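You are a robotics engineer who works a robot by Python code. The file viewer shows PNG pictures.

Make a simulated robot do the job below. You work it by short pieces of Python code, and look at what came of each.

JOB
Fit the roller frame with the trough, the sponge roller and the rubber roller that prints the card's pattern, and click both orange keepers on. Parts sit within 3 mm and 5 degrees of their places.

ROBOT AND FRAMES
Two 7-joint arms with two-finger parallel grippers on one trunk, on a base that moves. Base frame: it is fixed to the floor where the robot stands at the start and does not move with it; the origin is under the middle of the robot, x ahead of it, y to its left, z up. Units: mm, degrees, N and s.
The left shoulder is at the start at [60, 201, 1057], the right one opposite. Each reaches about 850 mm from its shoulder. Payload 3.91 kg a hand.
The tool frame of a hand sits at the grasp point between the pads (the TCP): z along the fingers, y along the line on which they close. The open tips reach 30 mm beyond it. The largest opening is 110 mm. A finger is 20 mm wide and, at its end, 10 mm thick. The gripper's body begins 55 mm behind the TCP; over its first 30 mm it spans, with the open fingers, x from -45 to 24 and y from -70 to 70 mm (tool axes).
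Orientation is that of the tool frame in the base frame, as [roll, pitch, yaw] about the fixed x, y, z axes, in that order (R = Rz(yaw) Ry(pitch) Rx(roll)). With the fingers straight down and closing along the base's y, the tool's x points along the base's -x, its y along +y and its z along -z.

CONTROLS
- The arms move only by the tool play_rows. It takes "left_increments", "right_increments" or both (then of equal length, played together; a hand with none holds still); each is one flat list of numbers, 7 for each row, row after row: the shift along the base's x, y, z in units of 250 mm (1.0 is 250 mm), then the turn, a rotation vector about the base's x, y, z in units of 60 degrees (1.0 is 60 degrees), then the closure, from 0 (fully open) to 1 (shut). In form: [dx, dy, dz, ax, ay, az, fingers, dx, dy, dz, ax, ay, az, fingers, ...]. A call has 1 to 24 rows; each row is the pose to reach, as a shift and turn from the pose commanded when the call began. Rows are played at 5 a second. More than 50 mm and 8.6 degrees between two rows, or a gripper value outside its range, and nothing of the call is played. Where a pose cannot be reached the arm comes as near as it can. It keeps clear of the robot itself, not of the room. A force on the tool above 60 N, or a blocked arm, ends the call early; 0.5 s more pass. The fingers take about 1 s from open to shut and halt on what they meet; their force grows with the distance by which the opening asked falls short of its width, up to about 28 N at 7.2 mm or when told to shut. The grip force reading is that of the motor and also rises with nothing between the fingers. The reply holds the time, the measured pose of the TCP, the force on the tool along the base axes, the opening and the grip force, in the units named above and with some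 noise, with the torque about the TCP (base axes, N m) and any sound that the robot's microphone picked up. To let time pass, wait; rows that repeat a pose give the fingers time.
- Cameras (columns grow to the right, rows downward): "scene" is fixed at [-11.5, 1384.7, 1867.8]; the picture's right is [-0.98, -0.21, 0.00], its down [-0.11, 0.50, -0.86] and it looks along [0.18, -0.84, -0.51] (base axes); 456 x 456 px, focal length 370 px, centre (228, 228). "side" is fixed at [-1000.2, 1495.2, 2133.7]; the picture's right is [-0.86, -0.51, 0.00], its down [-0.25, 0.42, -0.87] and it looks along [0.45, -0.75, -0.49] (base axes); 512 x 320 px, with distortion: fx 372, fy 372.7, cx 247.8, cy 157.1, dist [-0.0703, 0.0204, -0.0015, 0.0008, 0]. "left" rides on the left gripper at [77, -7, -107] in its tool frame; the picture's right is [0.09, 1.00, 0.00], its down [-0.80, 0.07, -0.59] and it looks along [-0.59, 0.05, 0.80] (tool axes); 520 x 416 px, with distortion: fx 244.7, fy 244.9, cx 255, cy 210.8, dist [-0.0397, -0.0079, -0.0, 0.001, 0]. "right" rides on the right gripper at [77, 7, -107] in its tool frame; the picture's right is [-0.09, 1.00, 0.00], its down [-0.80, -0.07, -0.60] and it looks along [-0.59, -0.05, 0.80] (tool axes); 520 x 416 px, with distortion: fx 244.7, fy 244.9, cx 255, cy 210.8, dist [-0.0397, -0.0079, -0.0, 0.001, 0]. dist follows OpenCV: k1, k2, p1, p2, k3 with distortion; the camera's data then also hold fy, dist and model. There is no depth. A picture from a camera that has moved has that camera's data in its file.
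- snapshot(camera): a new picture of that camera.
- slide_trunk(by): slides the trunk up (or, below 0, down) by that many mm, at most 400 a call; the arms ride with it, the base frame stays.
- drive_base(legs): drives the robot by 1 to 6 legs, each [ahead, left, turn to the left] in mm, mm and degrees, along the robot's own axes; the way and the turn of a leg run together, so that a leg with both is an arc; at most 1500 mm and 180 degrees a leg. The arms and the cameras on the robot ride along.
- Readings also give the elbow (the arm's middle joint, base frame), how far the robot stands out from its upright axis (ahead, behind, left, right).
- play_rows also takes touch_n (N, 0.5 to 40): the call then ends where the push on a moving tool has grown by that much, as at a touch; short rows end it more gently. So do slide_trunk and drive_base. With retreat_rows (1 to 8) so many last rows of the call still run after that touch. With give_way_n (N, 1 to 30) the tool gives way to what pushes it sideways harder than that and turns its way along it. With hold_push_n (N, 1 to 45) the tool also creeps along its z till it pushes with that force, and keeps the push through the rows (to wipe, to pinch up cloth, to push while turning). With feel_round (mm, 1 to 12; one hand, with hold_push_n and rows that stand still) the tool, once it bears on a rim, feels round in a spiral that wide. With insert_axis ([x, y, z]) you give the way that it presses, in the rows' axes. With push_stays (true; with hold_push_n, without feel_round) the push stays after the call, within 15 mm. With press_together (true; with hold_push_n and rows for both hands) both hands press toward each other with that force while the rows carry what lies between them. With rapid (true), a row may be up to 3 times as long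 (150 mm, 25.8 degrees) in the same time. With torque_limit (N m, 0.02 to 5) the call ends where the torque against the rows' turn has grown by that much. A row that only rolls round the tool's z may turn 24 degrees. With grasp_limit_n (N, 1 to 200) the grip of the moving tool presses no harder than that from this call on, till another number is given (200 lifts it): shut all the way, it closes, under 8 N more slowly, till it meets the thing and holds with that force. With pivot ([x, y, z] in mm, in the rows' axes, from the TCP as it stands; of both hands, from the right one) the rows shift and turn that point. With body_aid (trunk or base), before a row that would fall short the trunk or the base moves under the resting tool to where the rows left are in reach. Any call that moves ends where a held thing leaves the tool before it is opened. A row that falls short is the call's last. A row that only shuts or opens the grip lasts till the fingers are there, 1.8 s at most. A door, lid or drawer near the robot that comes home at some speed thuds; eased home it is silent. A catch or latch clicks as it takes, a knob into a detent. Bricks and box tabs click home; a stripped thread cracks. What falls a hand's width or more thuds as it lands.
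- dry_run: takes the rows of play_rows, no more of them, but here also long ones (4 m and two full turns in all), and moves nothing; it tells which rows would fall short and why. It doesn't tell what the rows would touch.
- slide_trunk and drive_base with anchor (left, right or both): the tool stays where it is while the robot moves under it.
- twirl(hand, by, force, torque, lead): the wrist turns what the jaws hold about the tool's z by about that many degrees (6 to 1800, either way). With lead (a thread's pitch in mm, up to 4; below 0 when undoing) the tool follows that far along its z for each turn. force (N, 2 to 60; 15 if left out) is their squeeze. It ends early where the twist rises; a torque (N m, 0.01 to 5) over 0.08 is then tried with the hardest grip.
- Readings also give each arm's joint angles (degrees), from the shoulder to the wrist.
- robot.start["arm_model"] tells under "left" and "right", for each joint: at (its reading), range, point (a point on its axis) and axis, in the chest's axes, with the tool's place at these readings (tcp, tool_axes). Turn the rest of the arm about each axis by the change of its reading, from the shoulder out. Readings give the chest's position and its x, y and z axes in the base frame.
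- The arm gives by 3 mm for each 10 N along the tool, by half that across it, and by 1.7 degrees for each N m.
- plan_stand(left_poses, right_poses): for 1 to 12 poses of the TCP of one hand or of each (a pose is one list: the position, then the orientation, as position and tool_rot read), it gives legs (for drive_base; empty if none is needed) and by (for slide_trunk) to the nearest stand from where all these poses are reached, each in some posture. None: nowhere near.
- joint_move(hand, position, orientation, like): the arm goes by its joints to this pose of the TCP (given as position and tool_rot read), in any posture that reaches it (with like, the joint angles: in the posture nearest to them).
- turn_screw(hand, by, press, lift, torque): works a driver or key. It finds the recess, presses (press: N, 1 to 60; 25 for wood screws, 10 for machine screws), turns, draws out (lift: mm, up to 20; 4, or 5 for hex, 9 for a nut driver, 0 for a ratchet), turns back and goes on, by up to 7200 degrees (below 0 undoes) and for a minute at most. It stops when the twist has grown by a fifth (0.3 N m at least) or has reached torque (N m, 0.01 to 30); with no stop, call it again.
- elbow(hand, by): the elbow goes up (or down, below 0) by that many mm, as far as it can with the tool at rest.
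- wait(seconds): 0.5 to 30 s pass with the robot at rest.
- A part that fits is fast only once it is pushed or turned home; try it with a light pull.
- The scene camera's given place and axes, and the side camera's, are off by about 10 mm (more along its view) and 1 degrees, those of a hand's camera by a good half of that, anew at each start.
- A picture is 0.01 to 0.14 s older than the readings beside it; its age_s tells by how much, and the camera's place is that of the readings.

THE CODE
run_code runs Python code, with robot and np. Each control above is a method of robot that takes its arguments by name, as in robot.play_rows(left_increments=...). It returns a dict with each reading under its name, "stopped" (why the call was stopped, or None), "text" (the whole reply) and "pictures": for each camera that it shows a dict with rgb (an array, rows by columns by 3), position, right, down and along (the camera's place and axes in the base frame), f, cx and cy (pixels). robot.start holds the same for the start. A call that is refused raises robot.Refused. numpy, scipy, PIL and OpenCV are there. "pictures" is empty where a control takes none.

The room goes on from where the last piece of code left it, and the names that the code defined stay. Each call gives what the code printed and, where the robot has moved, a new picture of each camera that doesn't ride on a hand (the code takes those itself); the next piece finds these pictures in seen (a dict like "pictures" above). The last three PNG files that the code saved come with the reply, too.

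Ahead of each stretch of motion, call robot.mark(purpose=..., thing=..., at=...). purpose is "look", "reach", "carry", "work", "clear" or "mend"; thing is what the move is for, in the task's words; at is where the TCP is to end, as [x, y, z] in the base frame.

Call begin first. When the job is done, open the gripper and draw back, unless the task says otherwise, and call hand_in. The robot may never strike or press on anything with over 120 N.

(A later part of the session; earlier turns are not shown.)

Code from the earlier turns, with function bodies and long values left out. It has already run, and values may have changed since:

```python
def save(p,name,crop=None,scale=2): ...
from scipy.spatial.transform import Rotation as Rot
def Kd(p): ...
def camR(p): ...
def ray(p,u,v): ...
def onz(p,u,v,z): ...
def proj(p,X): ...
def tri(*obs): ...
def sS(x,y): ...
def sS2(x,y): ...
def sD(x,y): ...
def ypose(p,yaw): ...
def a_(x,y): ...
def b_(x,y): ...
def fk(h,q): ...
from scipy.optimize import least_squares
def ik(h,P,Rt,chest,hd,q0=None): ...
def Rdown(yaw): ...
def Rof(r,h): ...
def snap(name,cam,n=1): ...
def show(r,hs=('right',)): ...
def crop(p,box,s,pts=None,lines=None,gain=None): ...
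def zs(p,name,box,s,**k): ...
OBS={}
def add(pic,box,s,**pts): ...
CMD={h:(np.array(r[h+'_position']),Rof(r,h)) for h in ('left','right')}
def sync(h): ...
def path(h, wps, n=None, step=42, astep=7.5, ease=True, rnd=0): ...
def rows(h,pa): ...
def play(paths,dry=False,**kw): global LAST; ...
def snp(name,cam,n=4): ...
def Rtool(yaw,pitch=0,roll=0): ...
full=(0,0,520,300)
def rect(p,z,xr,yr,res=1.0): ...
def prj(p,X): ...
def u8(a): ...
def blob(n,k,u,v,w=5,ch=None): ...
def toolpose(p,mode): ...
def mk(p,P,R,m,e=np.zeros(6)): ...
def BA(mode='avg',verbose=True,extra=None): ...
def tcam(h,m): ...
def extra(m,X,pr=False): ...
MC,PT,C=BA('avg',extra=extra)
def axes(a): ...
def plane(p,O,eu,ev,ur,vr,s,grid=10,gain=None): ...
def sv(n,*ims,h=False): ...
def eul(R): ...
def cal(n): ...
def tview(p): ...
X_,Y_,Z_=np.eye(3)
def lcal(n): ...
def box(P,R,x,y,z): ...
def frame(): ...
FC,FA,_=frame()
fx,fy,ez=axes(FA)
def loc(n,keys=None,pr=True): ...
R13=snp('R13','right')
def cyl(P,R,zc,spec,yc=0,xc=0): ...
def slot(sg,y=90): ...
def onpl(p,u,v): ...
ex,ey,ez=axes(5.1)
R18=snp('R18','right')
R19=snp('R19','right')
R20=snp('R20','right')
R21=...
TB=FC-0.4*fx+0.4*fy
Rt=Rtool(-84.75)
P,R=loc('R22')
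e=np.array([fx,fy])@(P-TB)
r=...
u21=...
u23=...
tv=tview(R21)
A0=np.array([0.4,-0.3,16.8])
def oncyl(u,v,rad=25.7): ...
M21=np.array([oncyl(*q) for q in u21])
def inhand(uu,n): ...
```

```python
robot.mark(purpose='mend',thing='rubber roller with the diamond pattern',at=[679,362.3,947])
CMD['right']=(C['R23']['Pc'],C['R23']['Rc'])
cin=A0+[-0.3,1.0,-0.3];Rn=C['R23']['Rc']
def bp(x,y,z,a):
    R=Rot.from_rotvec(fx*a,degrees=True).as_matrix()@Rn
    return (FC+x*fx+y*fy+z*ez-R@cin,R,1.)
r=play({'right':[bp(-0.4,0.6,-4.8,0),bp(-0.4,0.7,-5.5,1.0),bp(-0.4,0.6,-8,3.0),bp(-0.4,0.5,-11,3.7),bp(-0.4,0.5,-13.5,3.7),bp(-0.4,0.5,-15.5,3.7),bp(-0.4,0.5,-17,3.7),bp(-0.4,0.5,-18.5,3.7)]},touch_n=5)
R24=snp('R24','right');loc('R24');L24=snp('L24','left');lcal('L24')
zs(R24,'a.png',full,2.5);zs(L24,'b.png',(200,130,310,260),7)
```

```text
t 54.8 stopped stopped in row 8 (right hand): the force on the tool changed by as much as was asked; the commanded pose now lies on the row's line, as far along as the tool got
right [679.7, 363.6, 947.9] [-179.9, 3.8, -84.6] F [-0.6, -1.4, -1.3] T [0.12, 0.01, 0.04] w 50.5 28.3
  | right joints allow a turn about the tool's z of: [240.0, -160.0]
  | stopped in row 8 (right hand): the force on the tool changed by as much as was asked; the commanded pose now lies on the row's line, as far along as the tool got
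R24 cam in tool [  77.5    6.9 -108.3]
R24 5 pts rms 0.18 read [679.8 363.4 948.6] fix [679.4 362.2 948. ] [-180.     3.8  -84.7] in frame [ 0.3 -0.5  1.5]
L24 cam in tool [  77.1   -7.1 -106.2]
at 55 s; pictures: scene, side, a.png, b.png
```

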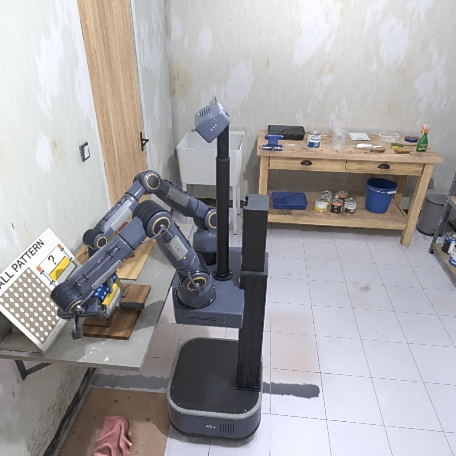

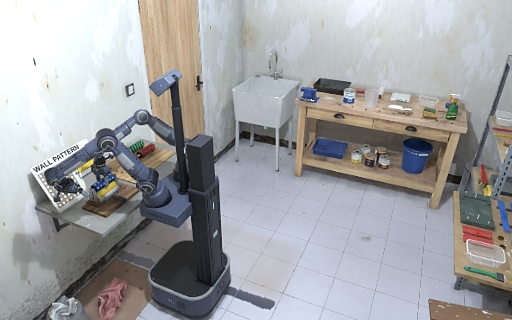

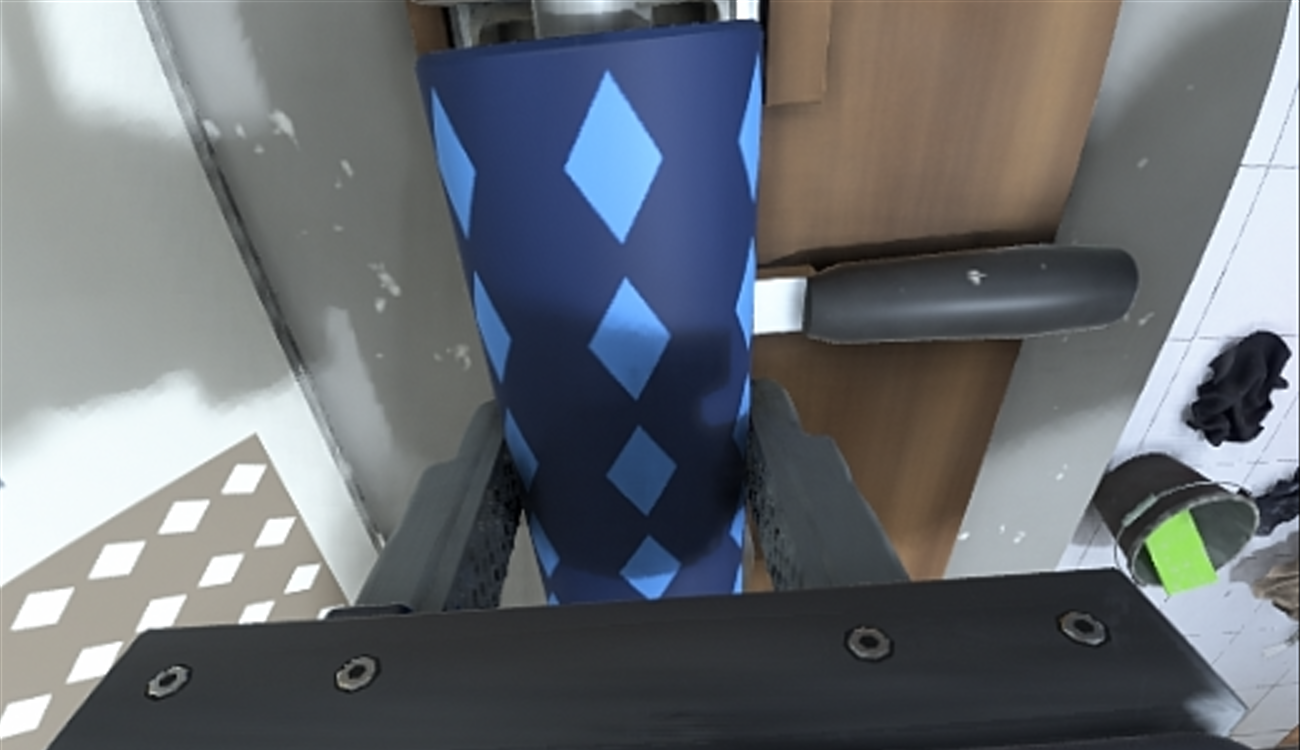

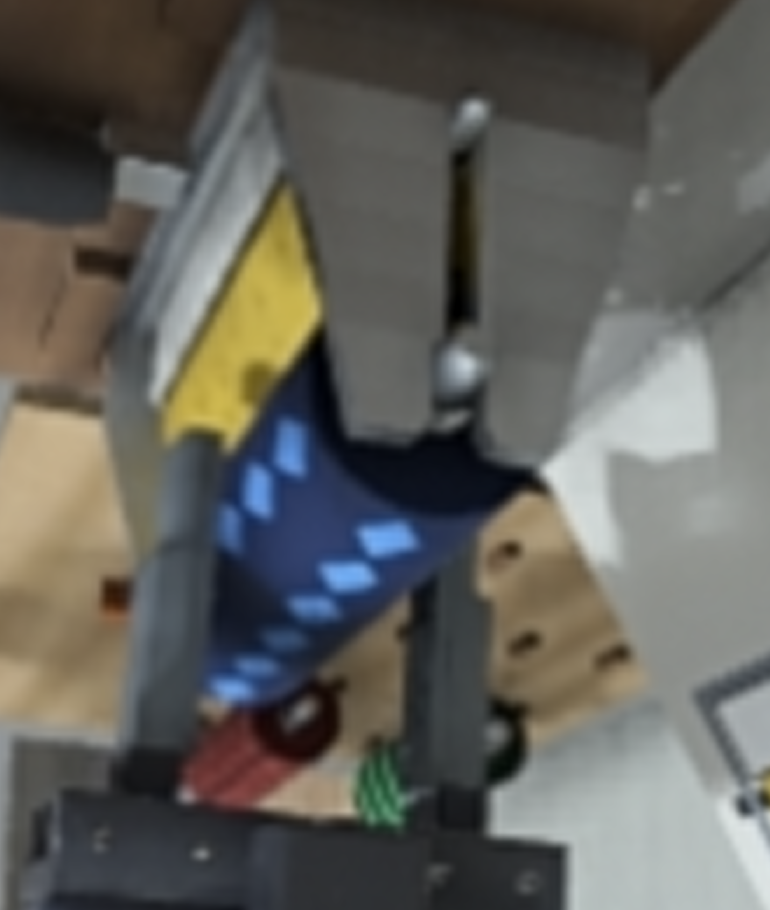

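```python
inhand(u23,'R24')
robot.mark(purpose='clear',thing='rubber roller with the diamond pattern',at=[683,345,1010])
P0=CMD['right'][0]
r=play({'right':[(P0,CMD['right'][1],0.32)]+path('right',[(P0+[0,0,0.1],None,0.32),((679.5,361,990),Rtool(-84.75,1),0.32),((683,345,1012),Rtool(-84.75),0.32)],rnd=0.5)})
R25=snp('R25','right');loc('R25');L25=snp('L25','left');lcal('L25');zs(R25,'a.png',full,2.5)
sv('b.png',np.hstack([crop(R13,(395,15,495,90),6),crop(R19,(420,150,520,225),6)]),np.hstack([crop(R18,(470,50,520,95),12),crop(R18,(414,150,464,195),12)]))
zs(L25,'c.png',(200,130,310,260),7)
```

```text
[-0.3  1.  -0.3 -0.3  3.3  0.4] 0.48883372191977514
82 [ -0.8 -81.4 -15.7]
0 [ -0.3   0.5 -15. ]
-82 [  0.1  82.5 -14.2]
t 56.6 stopped None
right [684.1, 344.9, 1010.9] [179.9, -0.1, -84.5] F [-0.5, -0.7, -0.3] T [-0.01, -0.02, -0.01] w 74.9 0.0
  | right joints allow a turn about the tool's z of: [240.0, -160.0]
R25 cam in tool [  78.7    6.7 -107.4]
R25 5 pts rms 0.1 read [ 684.4  344.3 1011.2] fix [ 684.4  343.4 1011.4] [179.9  -0.  -84.6] in frame [  3.6 -19.6  64.9]
L25 cam in tool [  77.3   -7.  -106.1]
at 57 s; pictures: scene, side, a.png, b.png, c.png
```

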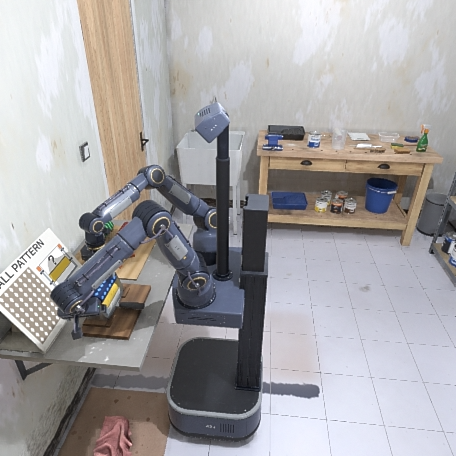

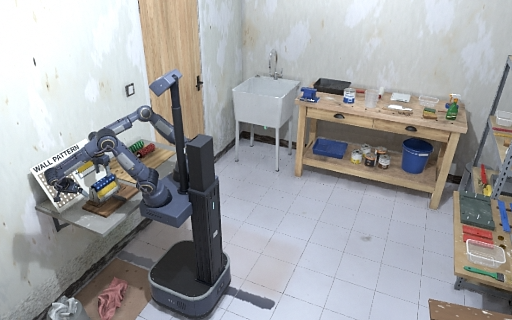

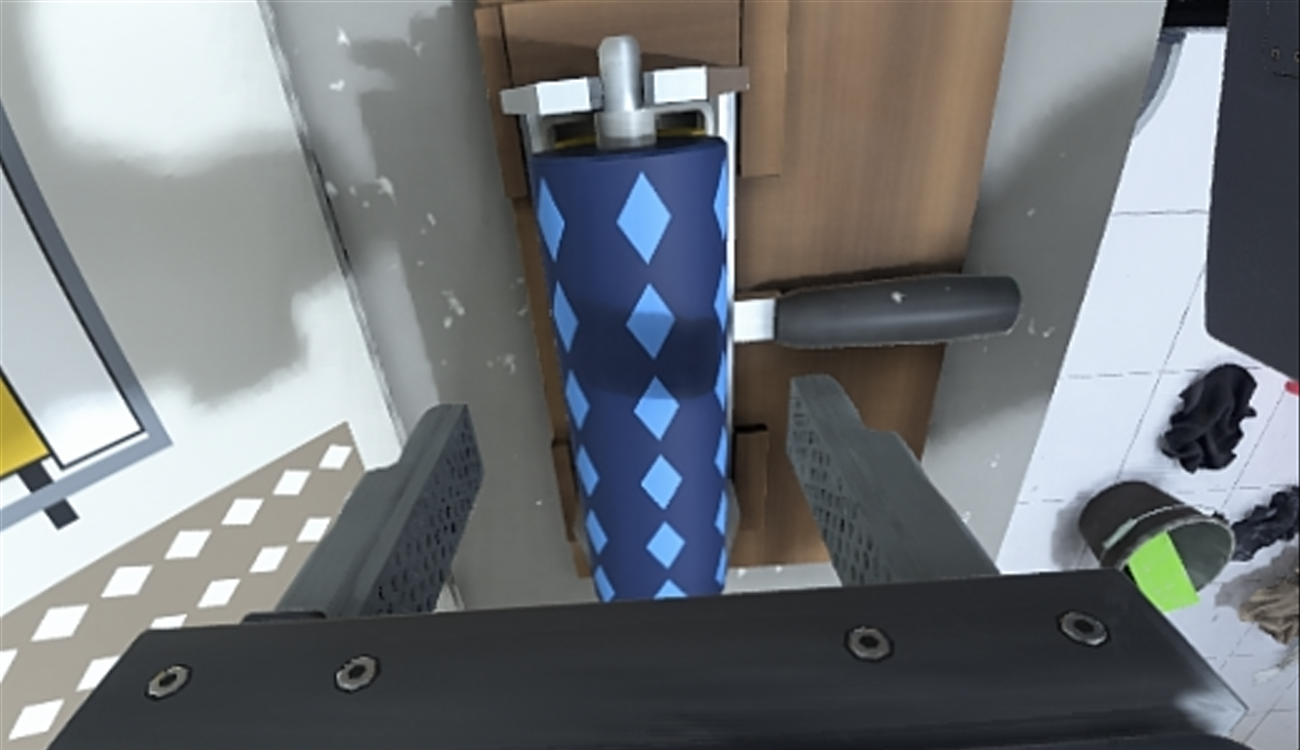

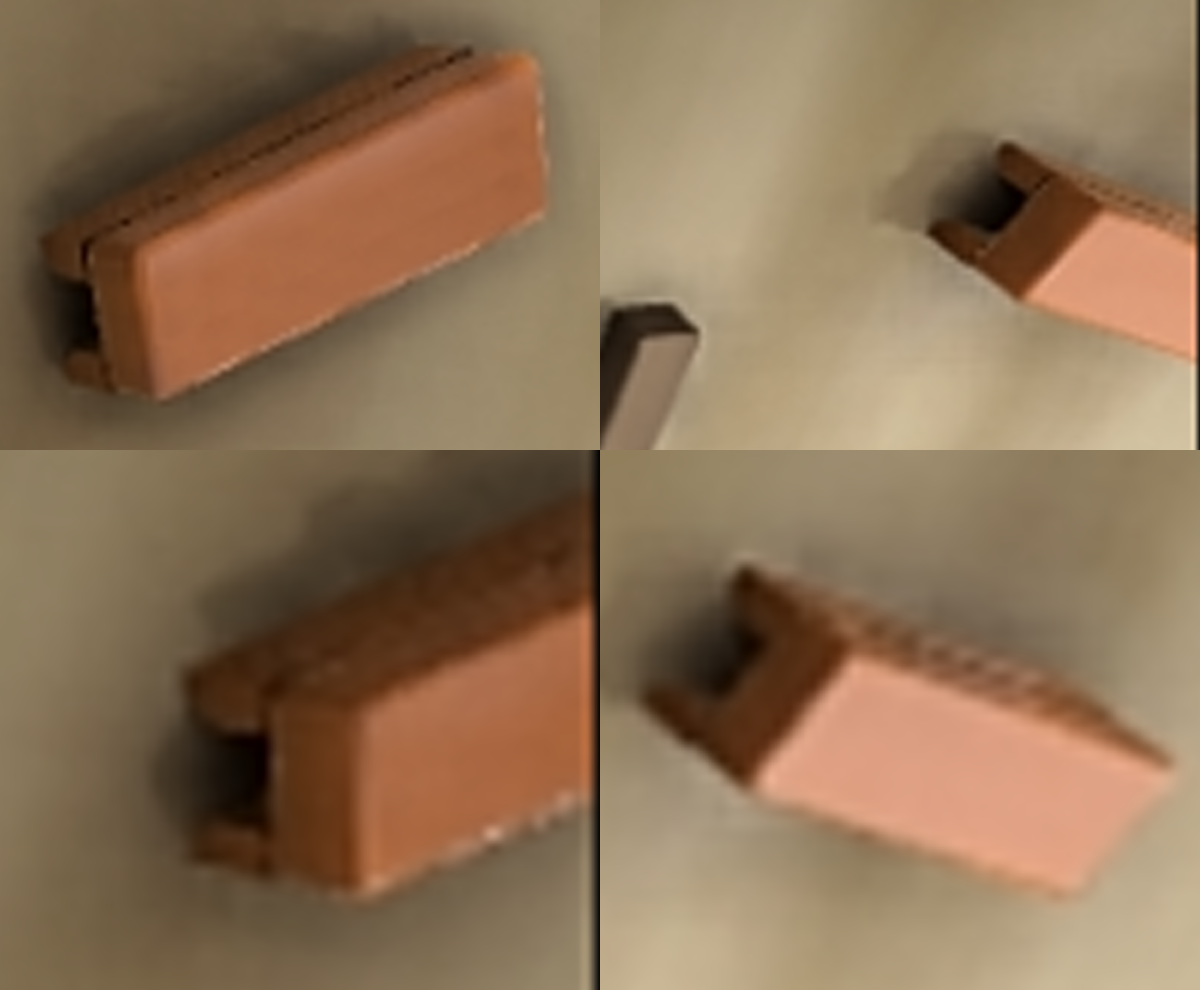

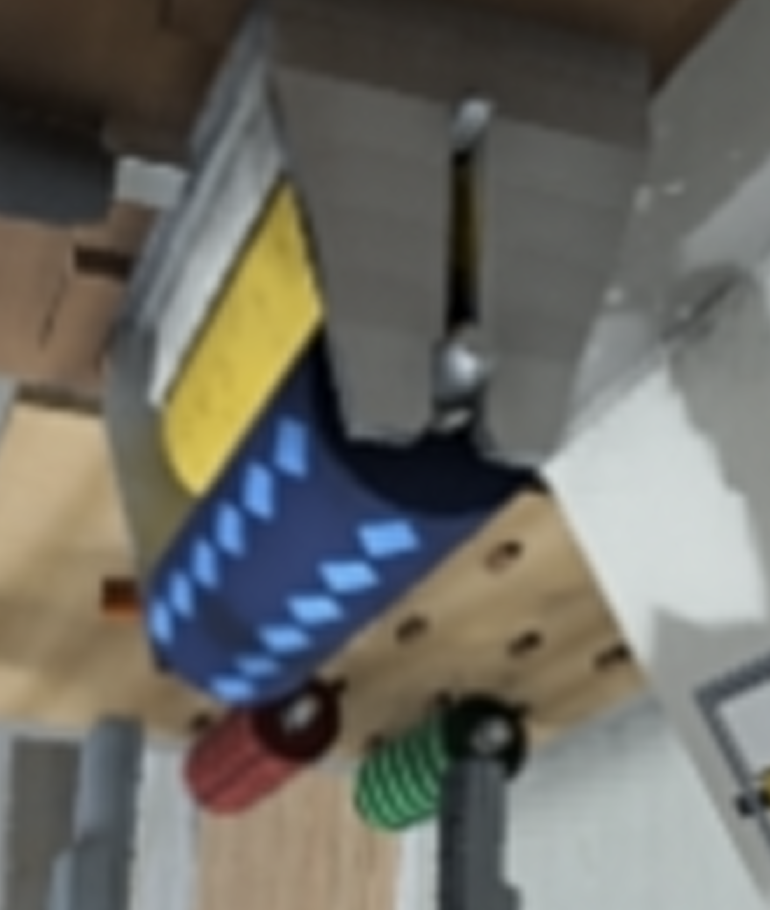

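```python
add('R12',(0,0),2.5,d1=(302,247),d2=(334,338),d3=(362,414),e1=(199,271),e2=(240,364),e3=(276,443))
add('R13',(0,0),2.5,d1=(128,208),d2=(192,344),d3=(247,455),e1=(42,388),e2=(115,502),e3=(178,595))
add('R18',(0,0),2.5,e1=(620,207),e2=(628.5,310.5),e3=(635.5,398.5))
blob('R12','spA',1191/2.5,201/2.5,5);blob('R12','spC',1263/2.5,446/2.5,5);blob('R12','spB',1229/2.5,484/2.5,4)
add('R13',(395,15),6,kA=(143,252),kB=(535,55),kC=(547,210),kD=(160,402),kAb=(42,245),kAs=(88,250))
add('R18',(470,50),12,kA=(362,260),kD=(368,445),kAs=(272,240),kAb=(187,228))
add('R12',(0,0),2.5,kA=(902,208),kB=(1020,148),kC=(1028,192),kD=(915,248))
add('R18',(414,150),12,jA=(255,205),jD=(152,338),jC=(482,447),jB=(575,320))
add('L1',(0,40),5,jA=(408,505),jD=(446,517),jC=(461,417),jB=(417,404))
OBS['bR'].pop('R7')
MC2,PT2,C_=BA('avg',extra=extra,verbose=False)
for k in PT2:
    if k[0] in 'kjp': print(k,PT2[k])
for n in ('R12','R13','R18'): C[n]=C_[n]
def kinfo(q):
    c=q.mean(0);d=(q[0]+q[3]-q[1]-q[2])/2;return c,np.degrees(np.arctan2(d[1],d[0])),np.linalg.norm(d),np.linalg.norm(q[0]+q[1]-q[2]-q[3])/2
K2=kinfo(np.array([PT2['k'+c] for c in 'ABCD']));K1=kinfo(np.array([PT2['j'+c] for c in 'ABCD']));print(K1,K2)
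ex,ey,ez=axes(K1[1]);a=plane(C['R19'],K1[0]+ex*K1[2]/2,ey,-ez,(-15,15),(-6,22),20,grid=2,gain=(0,160))
ex,ey,ez=axes(K2[1]);b=plane(C['R18'],K2[0]+ex*K2[2]/2,ey,-ez,(-15,15),(-6,22),20,grid=2,gain=(0,160));sv('a.png',a,b,h=True)
sv('b.png',plane(C['R25'],FC,fx,fy,(-35,35),(-102,-65),14,grid=5))
```

```text
avg cost 1486.9 table z 818.6 {'left': array([-1.58, -3.29,  8.46, -0.22, -0.07,  0.31]), 'right': array([-9.63, -0.74,  3.38, -0.43,  0.11, -0.34])} sd [0.2  0.19 0.86 0.05 0.08 0.06 0.2  0.13 0.86 0.05 0.08 0.05 0.85]
pRn [673.7 275.3 946.5]
pRf [700.  277.5 946.6]
pLn [657.9 448.  946.6]
pLf [683.8 450.3 946.8]
k1 [757.7  91.1 841.4]
k2 [735.8  -3.  842.2]
kA [755.    0.3 846.1]
kB [723.4 -15.7 841.6]
kC [716.7  -4.6 840.8]
kD [748.8  11.2 845.6]
kAb [755.1   0.9 831.1]
kAs [754.8   0.7 838. ]
jA [772.6  80.9 844.3]
jD [775.3  92.5 843.8]
jC [742.1 102.5 842.7]
jB [740.3  90.4 843.1]
(array([757.6,  91.6, 843.5]), np.float64(-16.542915019881463), np.float64(34.219509169566), np.float64(12.063394960554549)) (array([736. ,  -2.2, 843.5]), np.float64(26.578591209328234), np.float64(35.93101245149384), np.float64(12.754336614544307))
at 57 s; pictures: a.png, b.png
```

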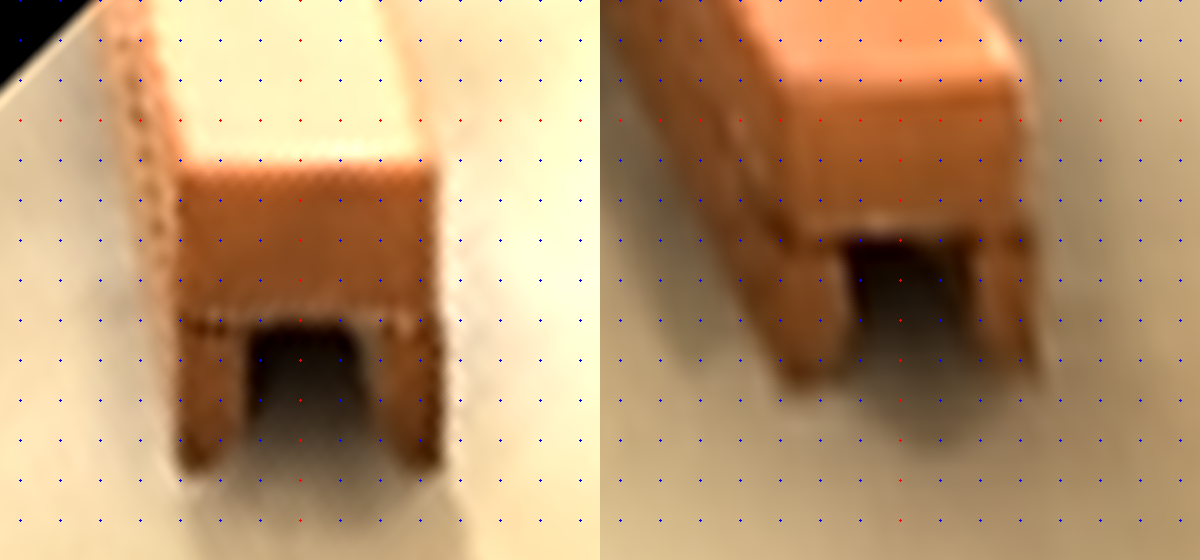

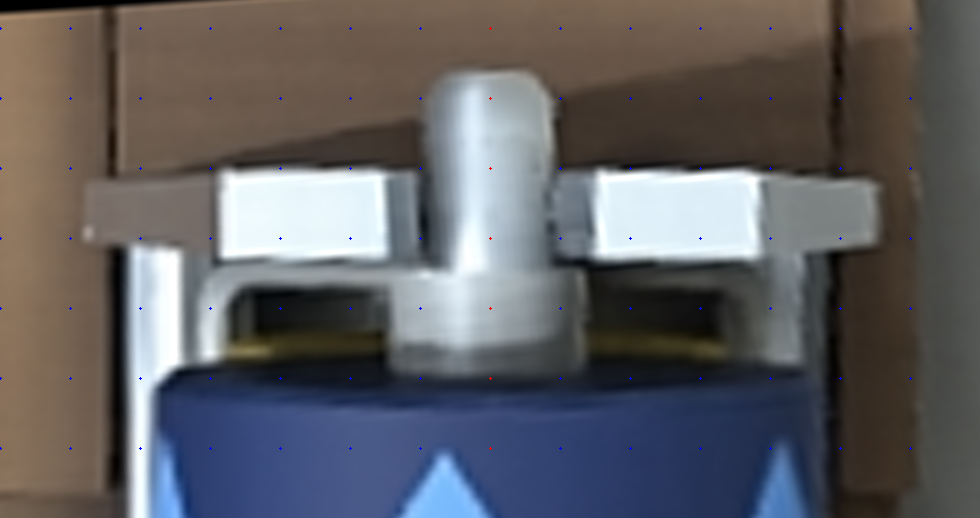

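```python
OBS['e1'].pop('R13');add('R13',(0,0),2.5,e2=(42,388),e3=(115,502))
MC2,PT2,C_=BA('avg',extra=extra)
for k in PT2:
    if k[0] in 'kjpm': print(k,PT2[k])
for n in ('R12','R13','R18'): C[n]=C_[n]
K2=kinfo(np.array([PT2['k'+c] for c in 'ABCD']));K1=kinfo(np.array([PT2['j'+c] for c in 'ABCD']));print(K1,K2)
ex,ey,ez=axes(K1[1]);a=np.hstack([plane(C[n],[*K1[0][:2],841.7],ex,ey,(-25,25),(-15,15),8,grid=5) for n in ('R18','L1','R2')])
ex,ey,ez=axes(K2[1]);b=np.hstack([plane(C[n],[*K2[0][:2],841.7],ex,ey,(-25,25),(-15,15),8,grid=5) for n in ('R12','R13','R2')]);sv('a.png',a,b)
```

```text
avg cost 110.6 table z 818.7 {'left': array([-1.55, -3.27,  8.57, -0.22, -0.1 ,  0.33]), 'right': array([-9.64, -0.77,  3.46, -0.44,  0.13, -0.36])} sd [0.2  0.19 0.85 0.05 0.08 0.06 0.2  0.13 0.86 0.05 0.08 0.05 0.85]
L1 [-0.06 -0.92  0.32 -0.02  0.1  -0.06] rms 0.19 []
R1 [-0.23  1.14 -0.17  0.06  0.01  0.  ] rms 0.29 [('tr2', np.float64(0.9))]
L0 [ 0.43  0.35  0.45 -0.05 -0.04 -0.09] rms 0.21 []
R0 [ 0.59  0.27  0.16  0.04 -0.06 -0.01] rms 0.27 []
L2 [-1.04  0.12  0.56  0.04 -0.05  0.04] rms 0.25 []
R2 [ 0.4   0.03  0.07 -0.02 -0.06 -0.05] rms 0.39 []
L3 [-0.4   0.24  0.42 -0.08  0.01 -0.02] rms 0.22 []
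R3 [ 0.49  0.19 -0.34 -0.02  0.12  0.14] rms 0.29 []
R4 [-0.15 -0.18 -0.44 -0.01 -0.03 -0.07] rms 0.2 []
R5 [-0.08  0.06  0.27 -0.   -0.04  0.08] rms 0.26 []
R7 [ 0.53  0.94  0.56  0.06 -0.02  0.03] rms 0.13 []
R8 [-0.25  0.04 -0.74 -0.03  0.01 -0.02] rms 0.2 []
R12 [-0.53  0.08 -0.12 -0.05 -0.08 -0.04] rms 0.26 []
R13 [ 0.26 -1.29  0.08 -0.05 -0.01  0.04] rms 0.27 []
R18 [ 0.05 -1.07 -1.09 -0.02 -0.01 -0.1 ] rms 0.21 []
pRn [673.7 275.3 946.5]
pRf [700.  277.5 946.7]
pLn [658.  447.9 946.7]
pLf [683.9 450.2 946.9]
mat [642.1 159.9 826.5]
k1 [757.7  91.1 841.5]
k2 [735.8  -3.  842.3]
kA [754.7   0.3 845.4]
kB [723.1 -16.  840.8]
kC [716.6  -4.9 840.4]
kD [748.4  11.2 844.8]
kAb [754.9   0.9 830.4]
kAs [754.5   0.7 837.3]
jA [772.9  80.6 844. ]
jD [775.7  92.2 843.5]
jC [742.4 102.3 842.4]
jB [740.6  90.2 842.8]
(array([757.9,  91.3, 843.2]), np.float64(-16.707296741387395), np.float64(34.26408789814619), np.float64(12.057017817045606)) (array([735.7,  -2.3, 842.9]), np.float64(27.02908226277516), np.float64(35.92452628226029), np.float64(12.687553226509076))
at 57 s; pictures: a.png
```

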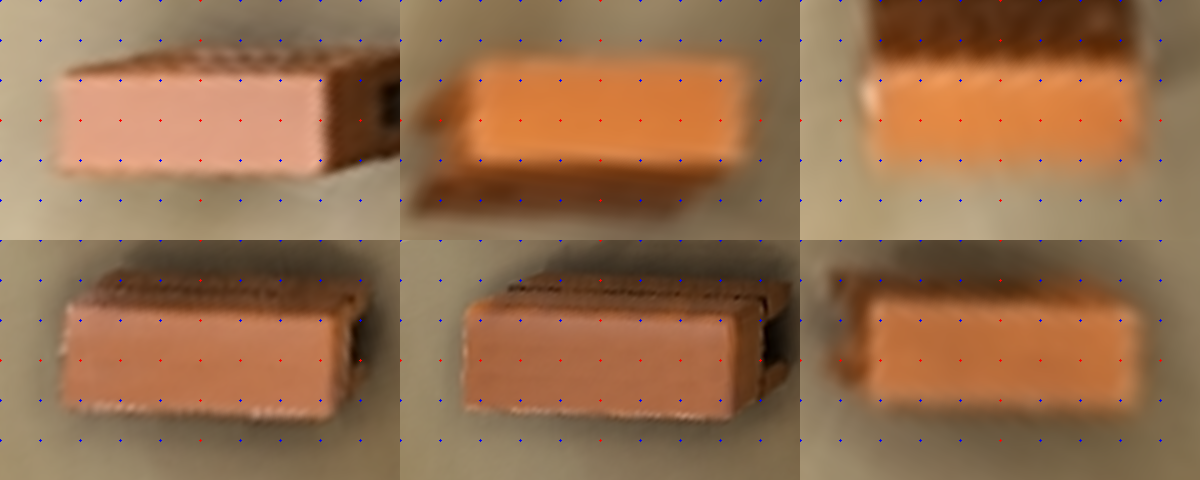

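```python
CMD['right']=((CMD['right'][0]+C['R25']['Pc'])/2,Rtool(-84.7))
robot.mark(purpose='reach',thing='orange keeper',at=[758.5,93.2,867])
r=play({'right':path('right',[((715,225,1005),Rtool(-93),0.42),((755,105,940),Rtool(-106.3),0.5),((758.5,93.2,892),None,0.5)],rnd=0.7)})
R26=snp('R26','right');cal('R26');zs(R26,'a.png',full,2.5);print(C['R26']['Pc'])
zt=C['R26']['Pc'][2]-842.5
sv('b.png',plane(tview(R26),[0,0,zt],Y_,-X_,(-35,35),(-25,20),16,grid=5))
```

```text
t 58.8 stopped None
right [755.7, 95.1, 891.7] [179.7, -0.4, -106.4] F [0.8, 0.4, 0.8] T [0.01, 0.05, 0.01] w 56.2 0.0
  | right joints allow a turn about the tool's z of: [270.0, -160.0]
R26 cam in tool [  77.7    4.9 -106.9]
[756.7  94.4 891.6]
at 59 s; pictures: scene, side, a.png, b.png
```

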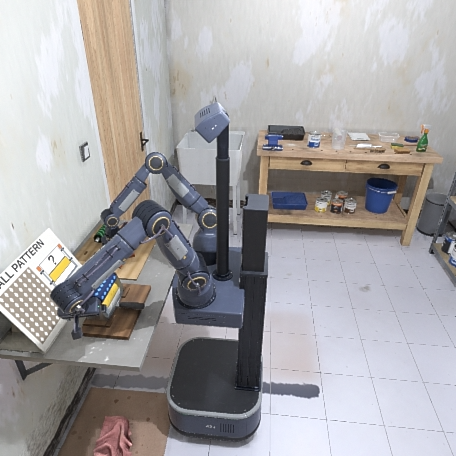

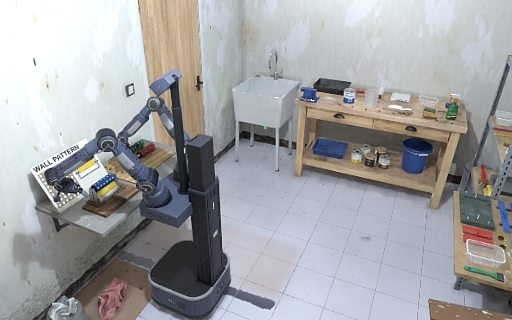

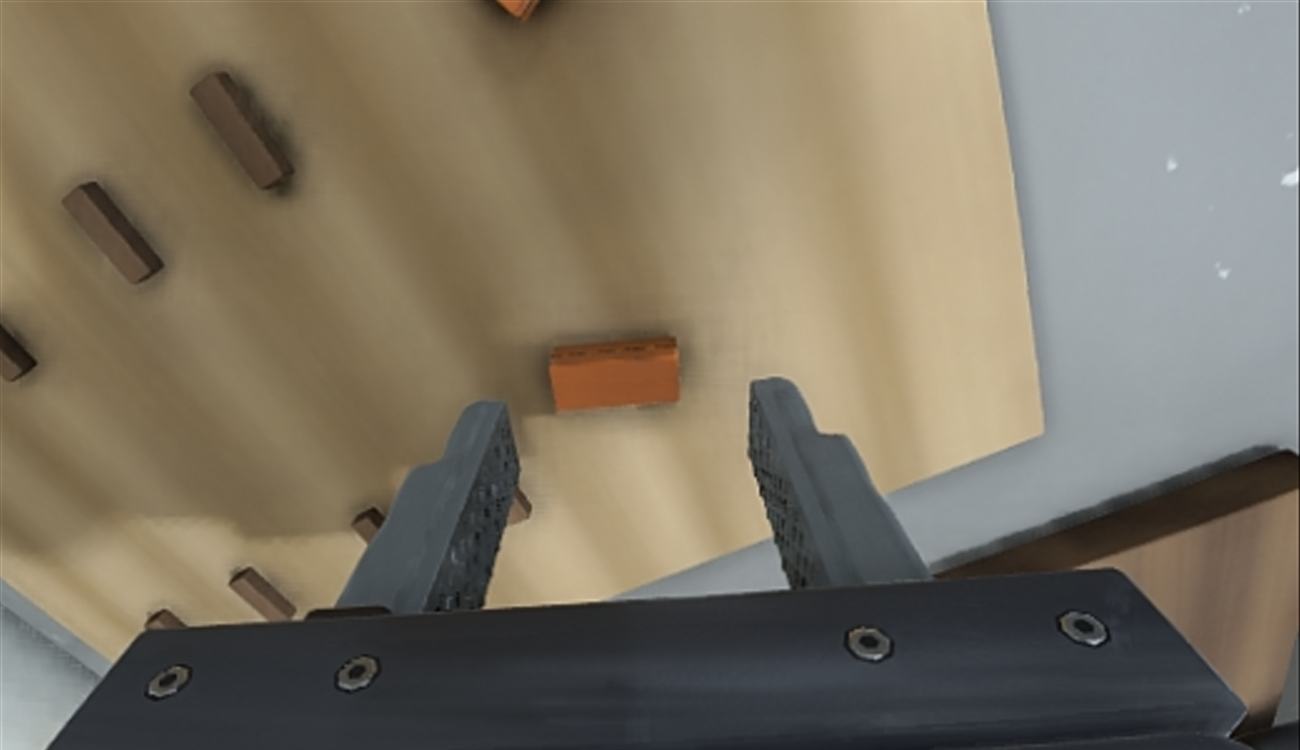

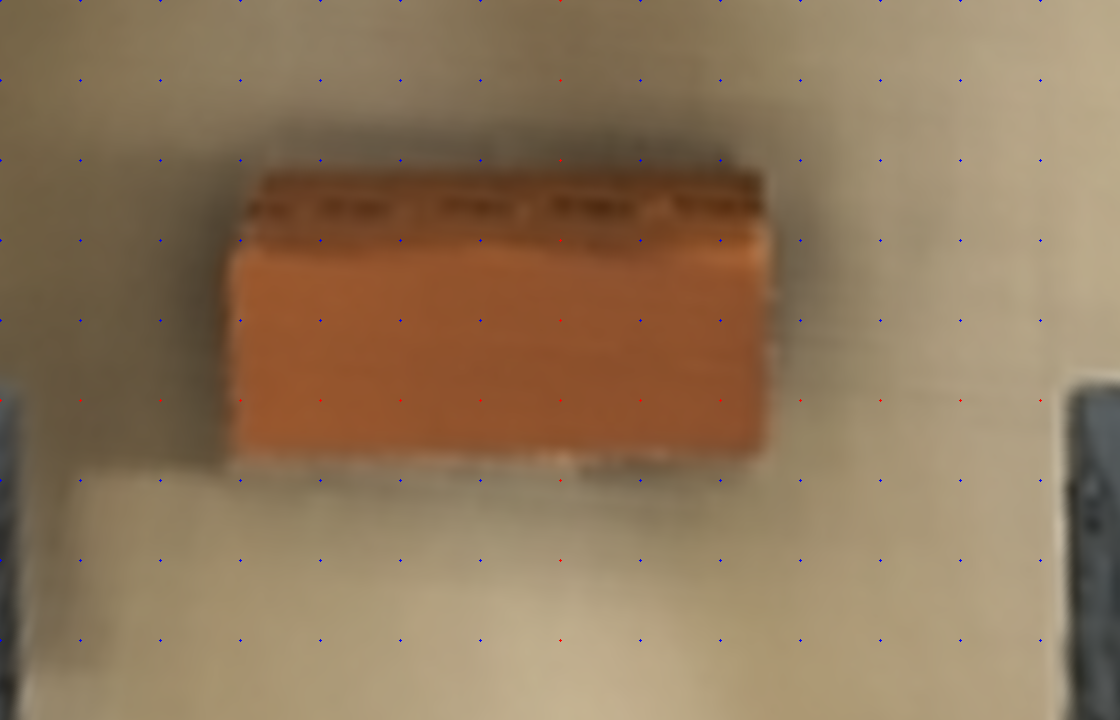

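```python
Pc,Rc=C['R26']['Pc'],C['R26']['Rc'];Kw=Pc+Rc@[3.0,-3.8,zt];Rt=Rtool(-106.3);T=Kw-Rt@[2,0,24.5];print(Kw,T)
CMD['right']=(Pc*0.6+0.4*CMD['right'][0],Rtool(-106.35,-0.25,-0.2))
r=play({'right':[(T+[0,0,z],Rt,0.55) for z in (14,4,0)]})
R27=snp('R27','right');cal('R27');print(C['R27']['Pc'])
zt=C['R27']['Pc'][2]-842.5
sv('b.png',plane(tview(R27),[0,0,zt],Y_,-X_,(-35,35),(-25,20),16,grid=5))
```

```text
[759.1  90.1 842.5] [759.7  92.1 867. ]
t 59.7 stopped None
right [759.7, 92.1, 868.2] [180.0, 0.3, -106.5] F [0.1, 0.7, -0.5] T [0.01, 0.0, -0.01] w 49.3 0.0
  | right joints allow a turn about the tool's z of: [270.0, -160.0]
R27 cam in tool [  76.2    6.8 -107.3]
[759.8  92.5 868.3]
at 60 s; pictures: scene, side, b.png
```

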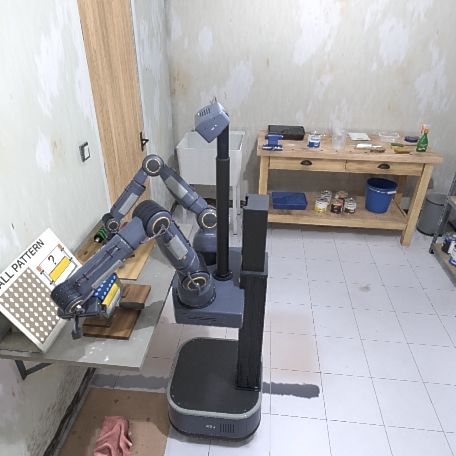

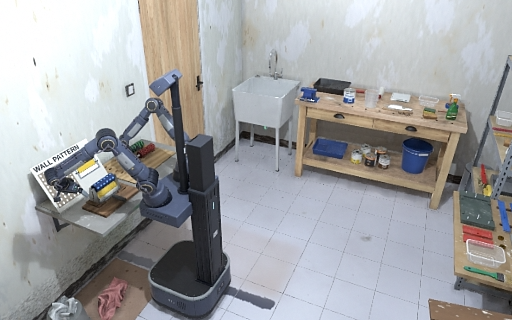

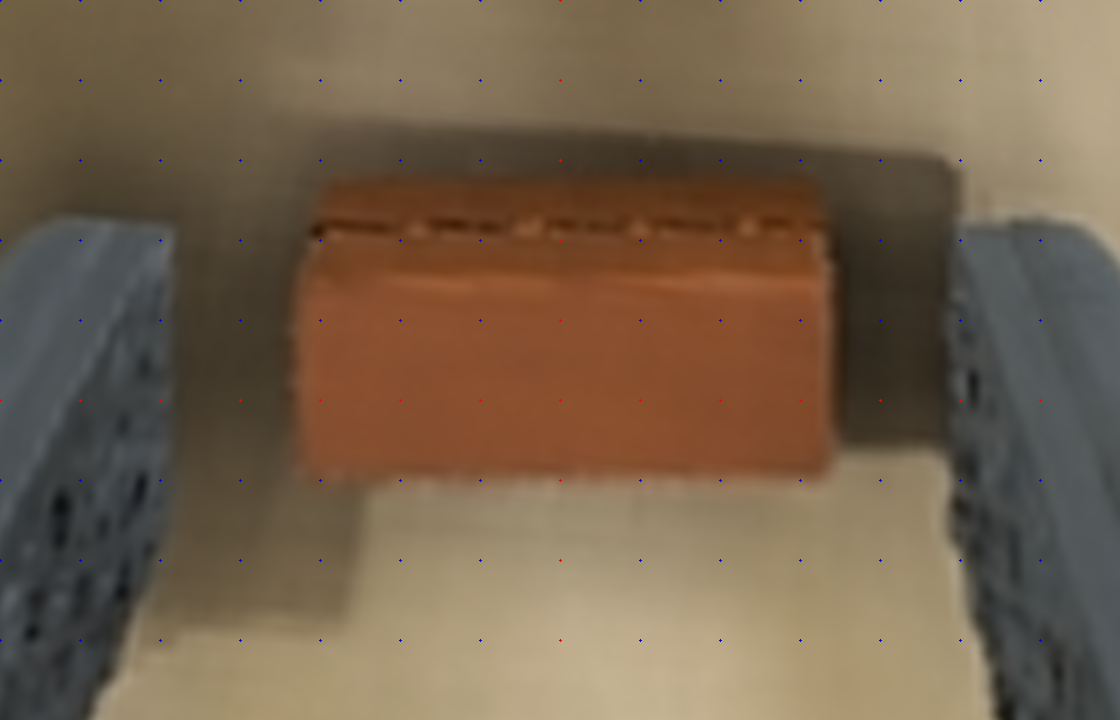

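```python
P0=CMD['right'][0]+[0,0,-1.3]
r=play({'right':[(P0,Rt,0.58),(P0,Rt,1.0)]},grasp_limit_n=200)
R28=snp('R28','right');cal('R28');zt=C['R28']['Pc'][2]-842.5;print(zt)
KL=FC+86.9*fy;KR=FC-86.8*fy
if 29<r['right_gripper_width']<37:
    T=KL+1.8*fy
    robot.mark(purpose='carry',thing='orange keeper',at=[float(T[0]),float(T[1]),979])
    r=play({'right':path('right',[((757,100,925),None,1),((720,230,1018),Rtool(-93),1),((677,420,1024),Rtool(-84.75),1),((T[0],T[1],1014),None,1),((T[0],T[1],994),None,1)],rnd=0.6)})
    R29=snp('R29','right');loc('R29');zs(R29,'a.png',full,2.5)
    L29=snp('L29','left');lcal('L29')
    sv('b.png',*[plane(tview(p),[0,0,zt],Y_,-X_,(-30,30),(-20,12),16,grid=5) for p in (R28,R29)])
    zs(L29,'c.png',(225,165,305,245),12)
```

```text
t 60.6 stopped None
right [760.0, 91.8, 866.8] [179.9, -0.1, -106.4] F [0.6, -0.4, -0.3] T [-0.01, -0.01, -0.04] w 32.9 28.0
  | right joints allow a turn about the tool's z of: [270.0, -160.0]
R28 cam in tool [  78.2    7.3 -106.6]
24.157306186814594
t 63.8 stopped None
right [669.9, 451.1, 993.9] [-179.8, 0.0, -84.6] F [-0.2, -0.2, 0.4] T [0.03, -0.04, 0.03] w 32.9 28.3
  | right joints allow a turn about the tool's z of: [210.0, -150.0]
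R29 cam in tool [  77.1    5.5 -107.1]
R29 9 pts rms 0.21 read [670.6 451.2 994. ] fix [671.3 449.7 993.2] [-179.9    0.   -84.7] in frame [ 0.2 87.4 46.7]
L29 cam in tool [  77.7   -6.9 -105.8]
at 64 s; pictures: scene, side, a.png, b.png, c.png
```

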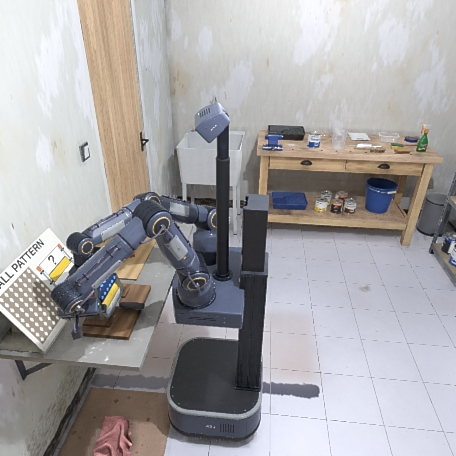

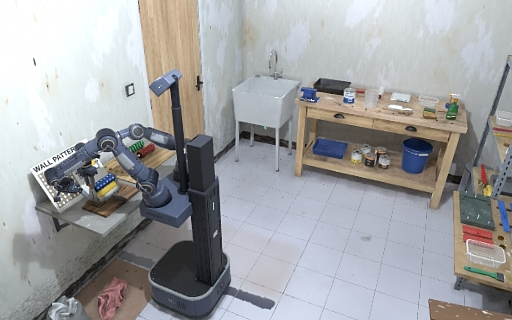

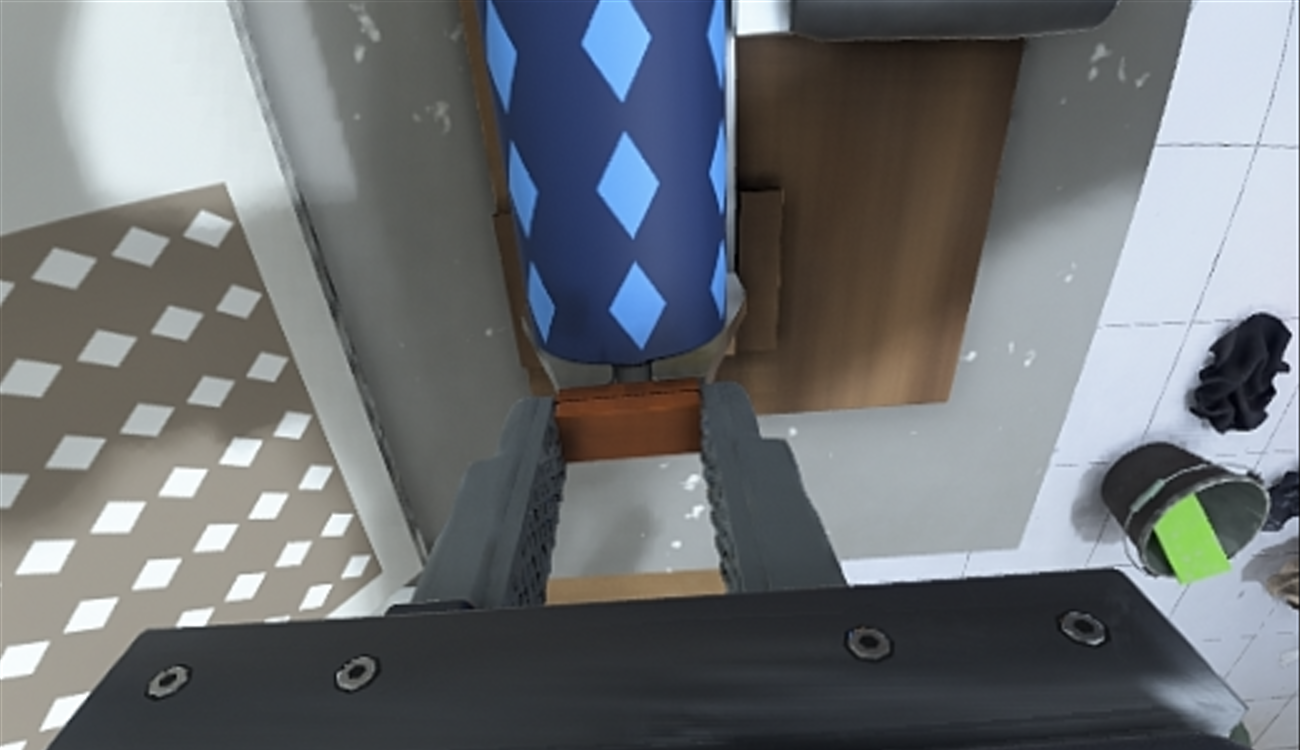

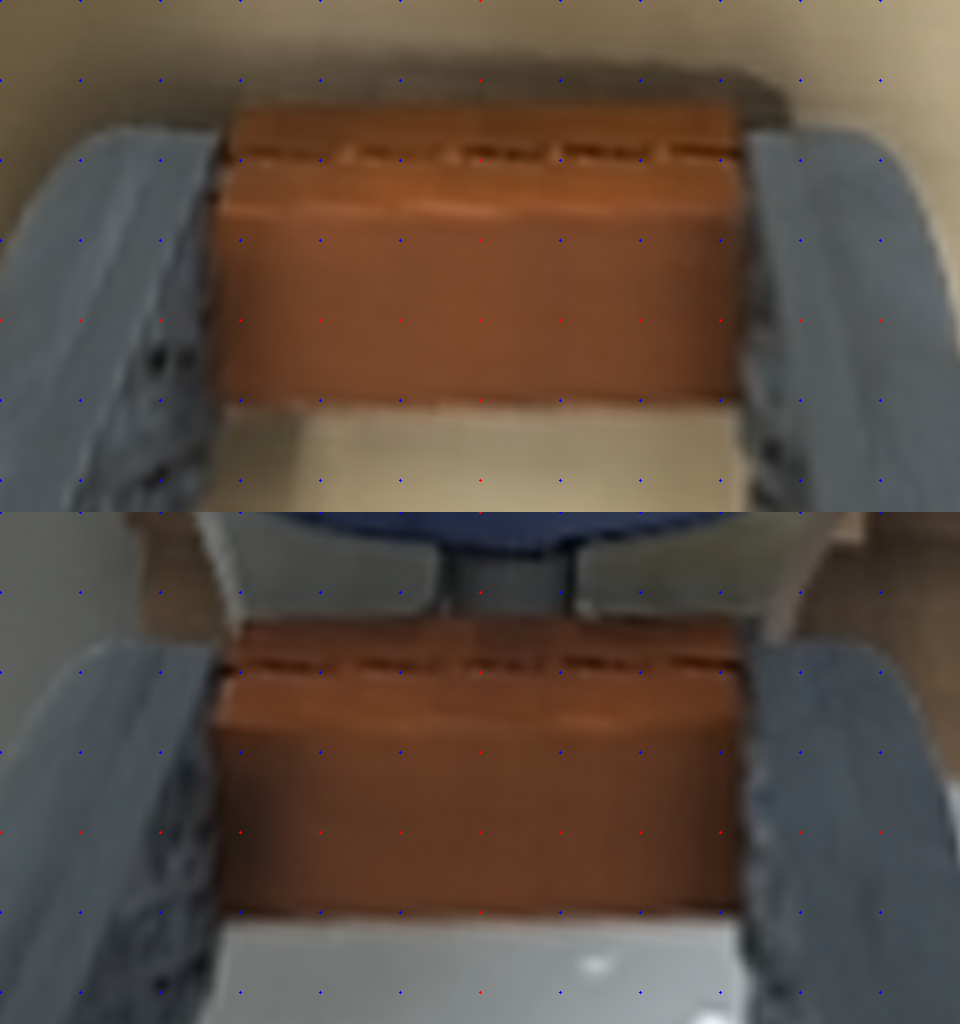

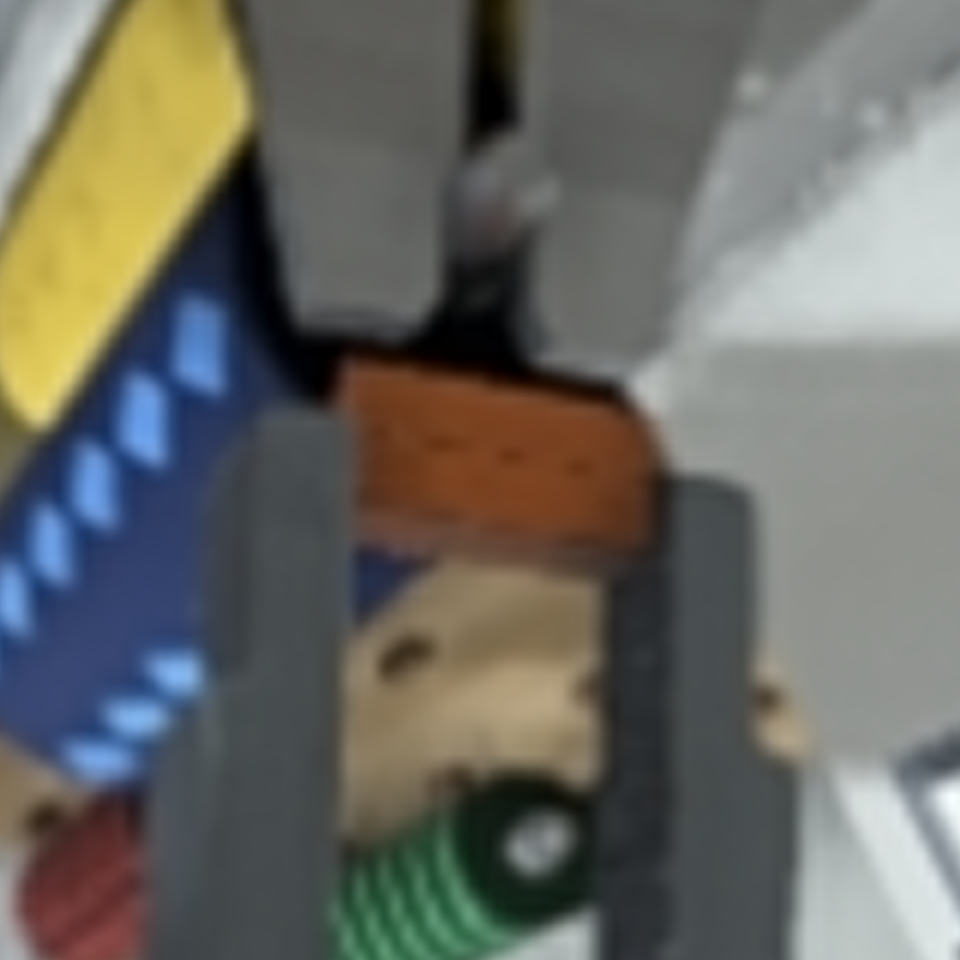

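```python
def kbox(n,xc,zt,yc=0):
    P,R=C[n]['Pc'],C[n]['Rc'];return box(P,R,(xc-6.4,xc+6.4),(yc-17,yc+17),(zt,zt+15.5))+box(P,R,(xc-6.4,xc+6.4),(yc-17,yc+17),(zt+8,zt+8))[:1]
def cheek(sg): return [np.array([FC+sg*y*fy+a*fx-b*ez for a,b in [(-39,70.5),(-19.2,0),(-7.4,0),(-5.5,18),(5.5,18),(7.4,0),(19.2,0),(39,70.5)]]) for y in (83.8,90)]
# seam line of the outer face in the left picture, seam of the inner face in the right one
def fr(X): return np.array([fx,fy,ez])@(X-FC)
def hit(p,u,v,y):
    o,d=ray(p,u,v);t=(y-fr(o)[1])/(d@fy);return fr(o+d*t)
for yk in (85.9,86.9,87.9):
    uvr=prj(tview(R29),[10.4,0,zt])[0]
    print(yk,'left seam',hit(C['L29'],225+512/12,165+454/12,yk+6.4),'right seam',hit(C['R29'],*uvr,yk-6.4),'corner',hit(C['L29'],225+350/12,165+358/12,yk+6.4))
print('cheek corner',hit(C['L29'],225+293/12,165+316/12,90),hit(C['L29'],225+660/12,165+358/12,90))
sv('a.png',crop(L29,(235,175,295,225),16,lines=[prj(C['L29'],l) for l in kbox('R29',0.6,zt)+cheek(1)[1:]]))
sv('b.png',crop(R29,(200,110,310,200),10,lines=[prj(C['R29'],l) for l in kbox('R29',0.6,zt)+cheek(1)[:1]],gain=(0,180)))
```

```text
85.9 left seam [ 1.9 92.3 14.6] right seam [ 0.6 79.5 17. ] corner [-16.1  92.3   7. ]
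86.9 left seam [ 1.5 93.3 15. ] right seam [ 0.7 80.5 14.7] corner [-16.4  93.3   7.5]
87.9 left seam [ 1.1 94.3 15.4] right seam [ 0.8 81.5 12.5] corner [-16.7  94.3   7.9]
cheek corner [-21.7  90.    2.4] [19.6 90.  -0.3]
at 64 s; pictures: a.png, b.png
```

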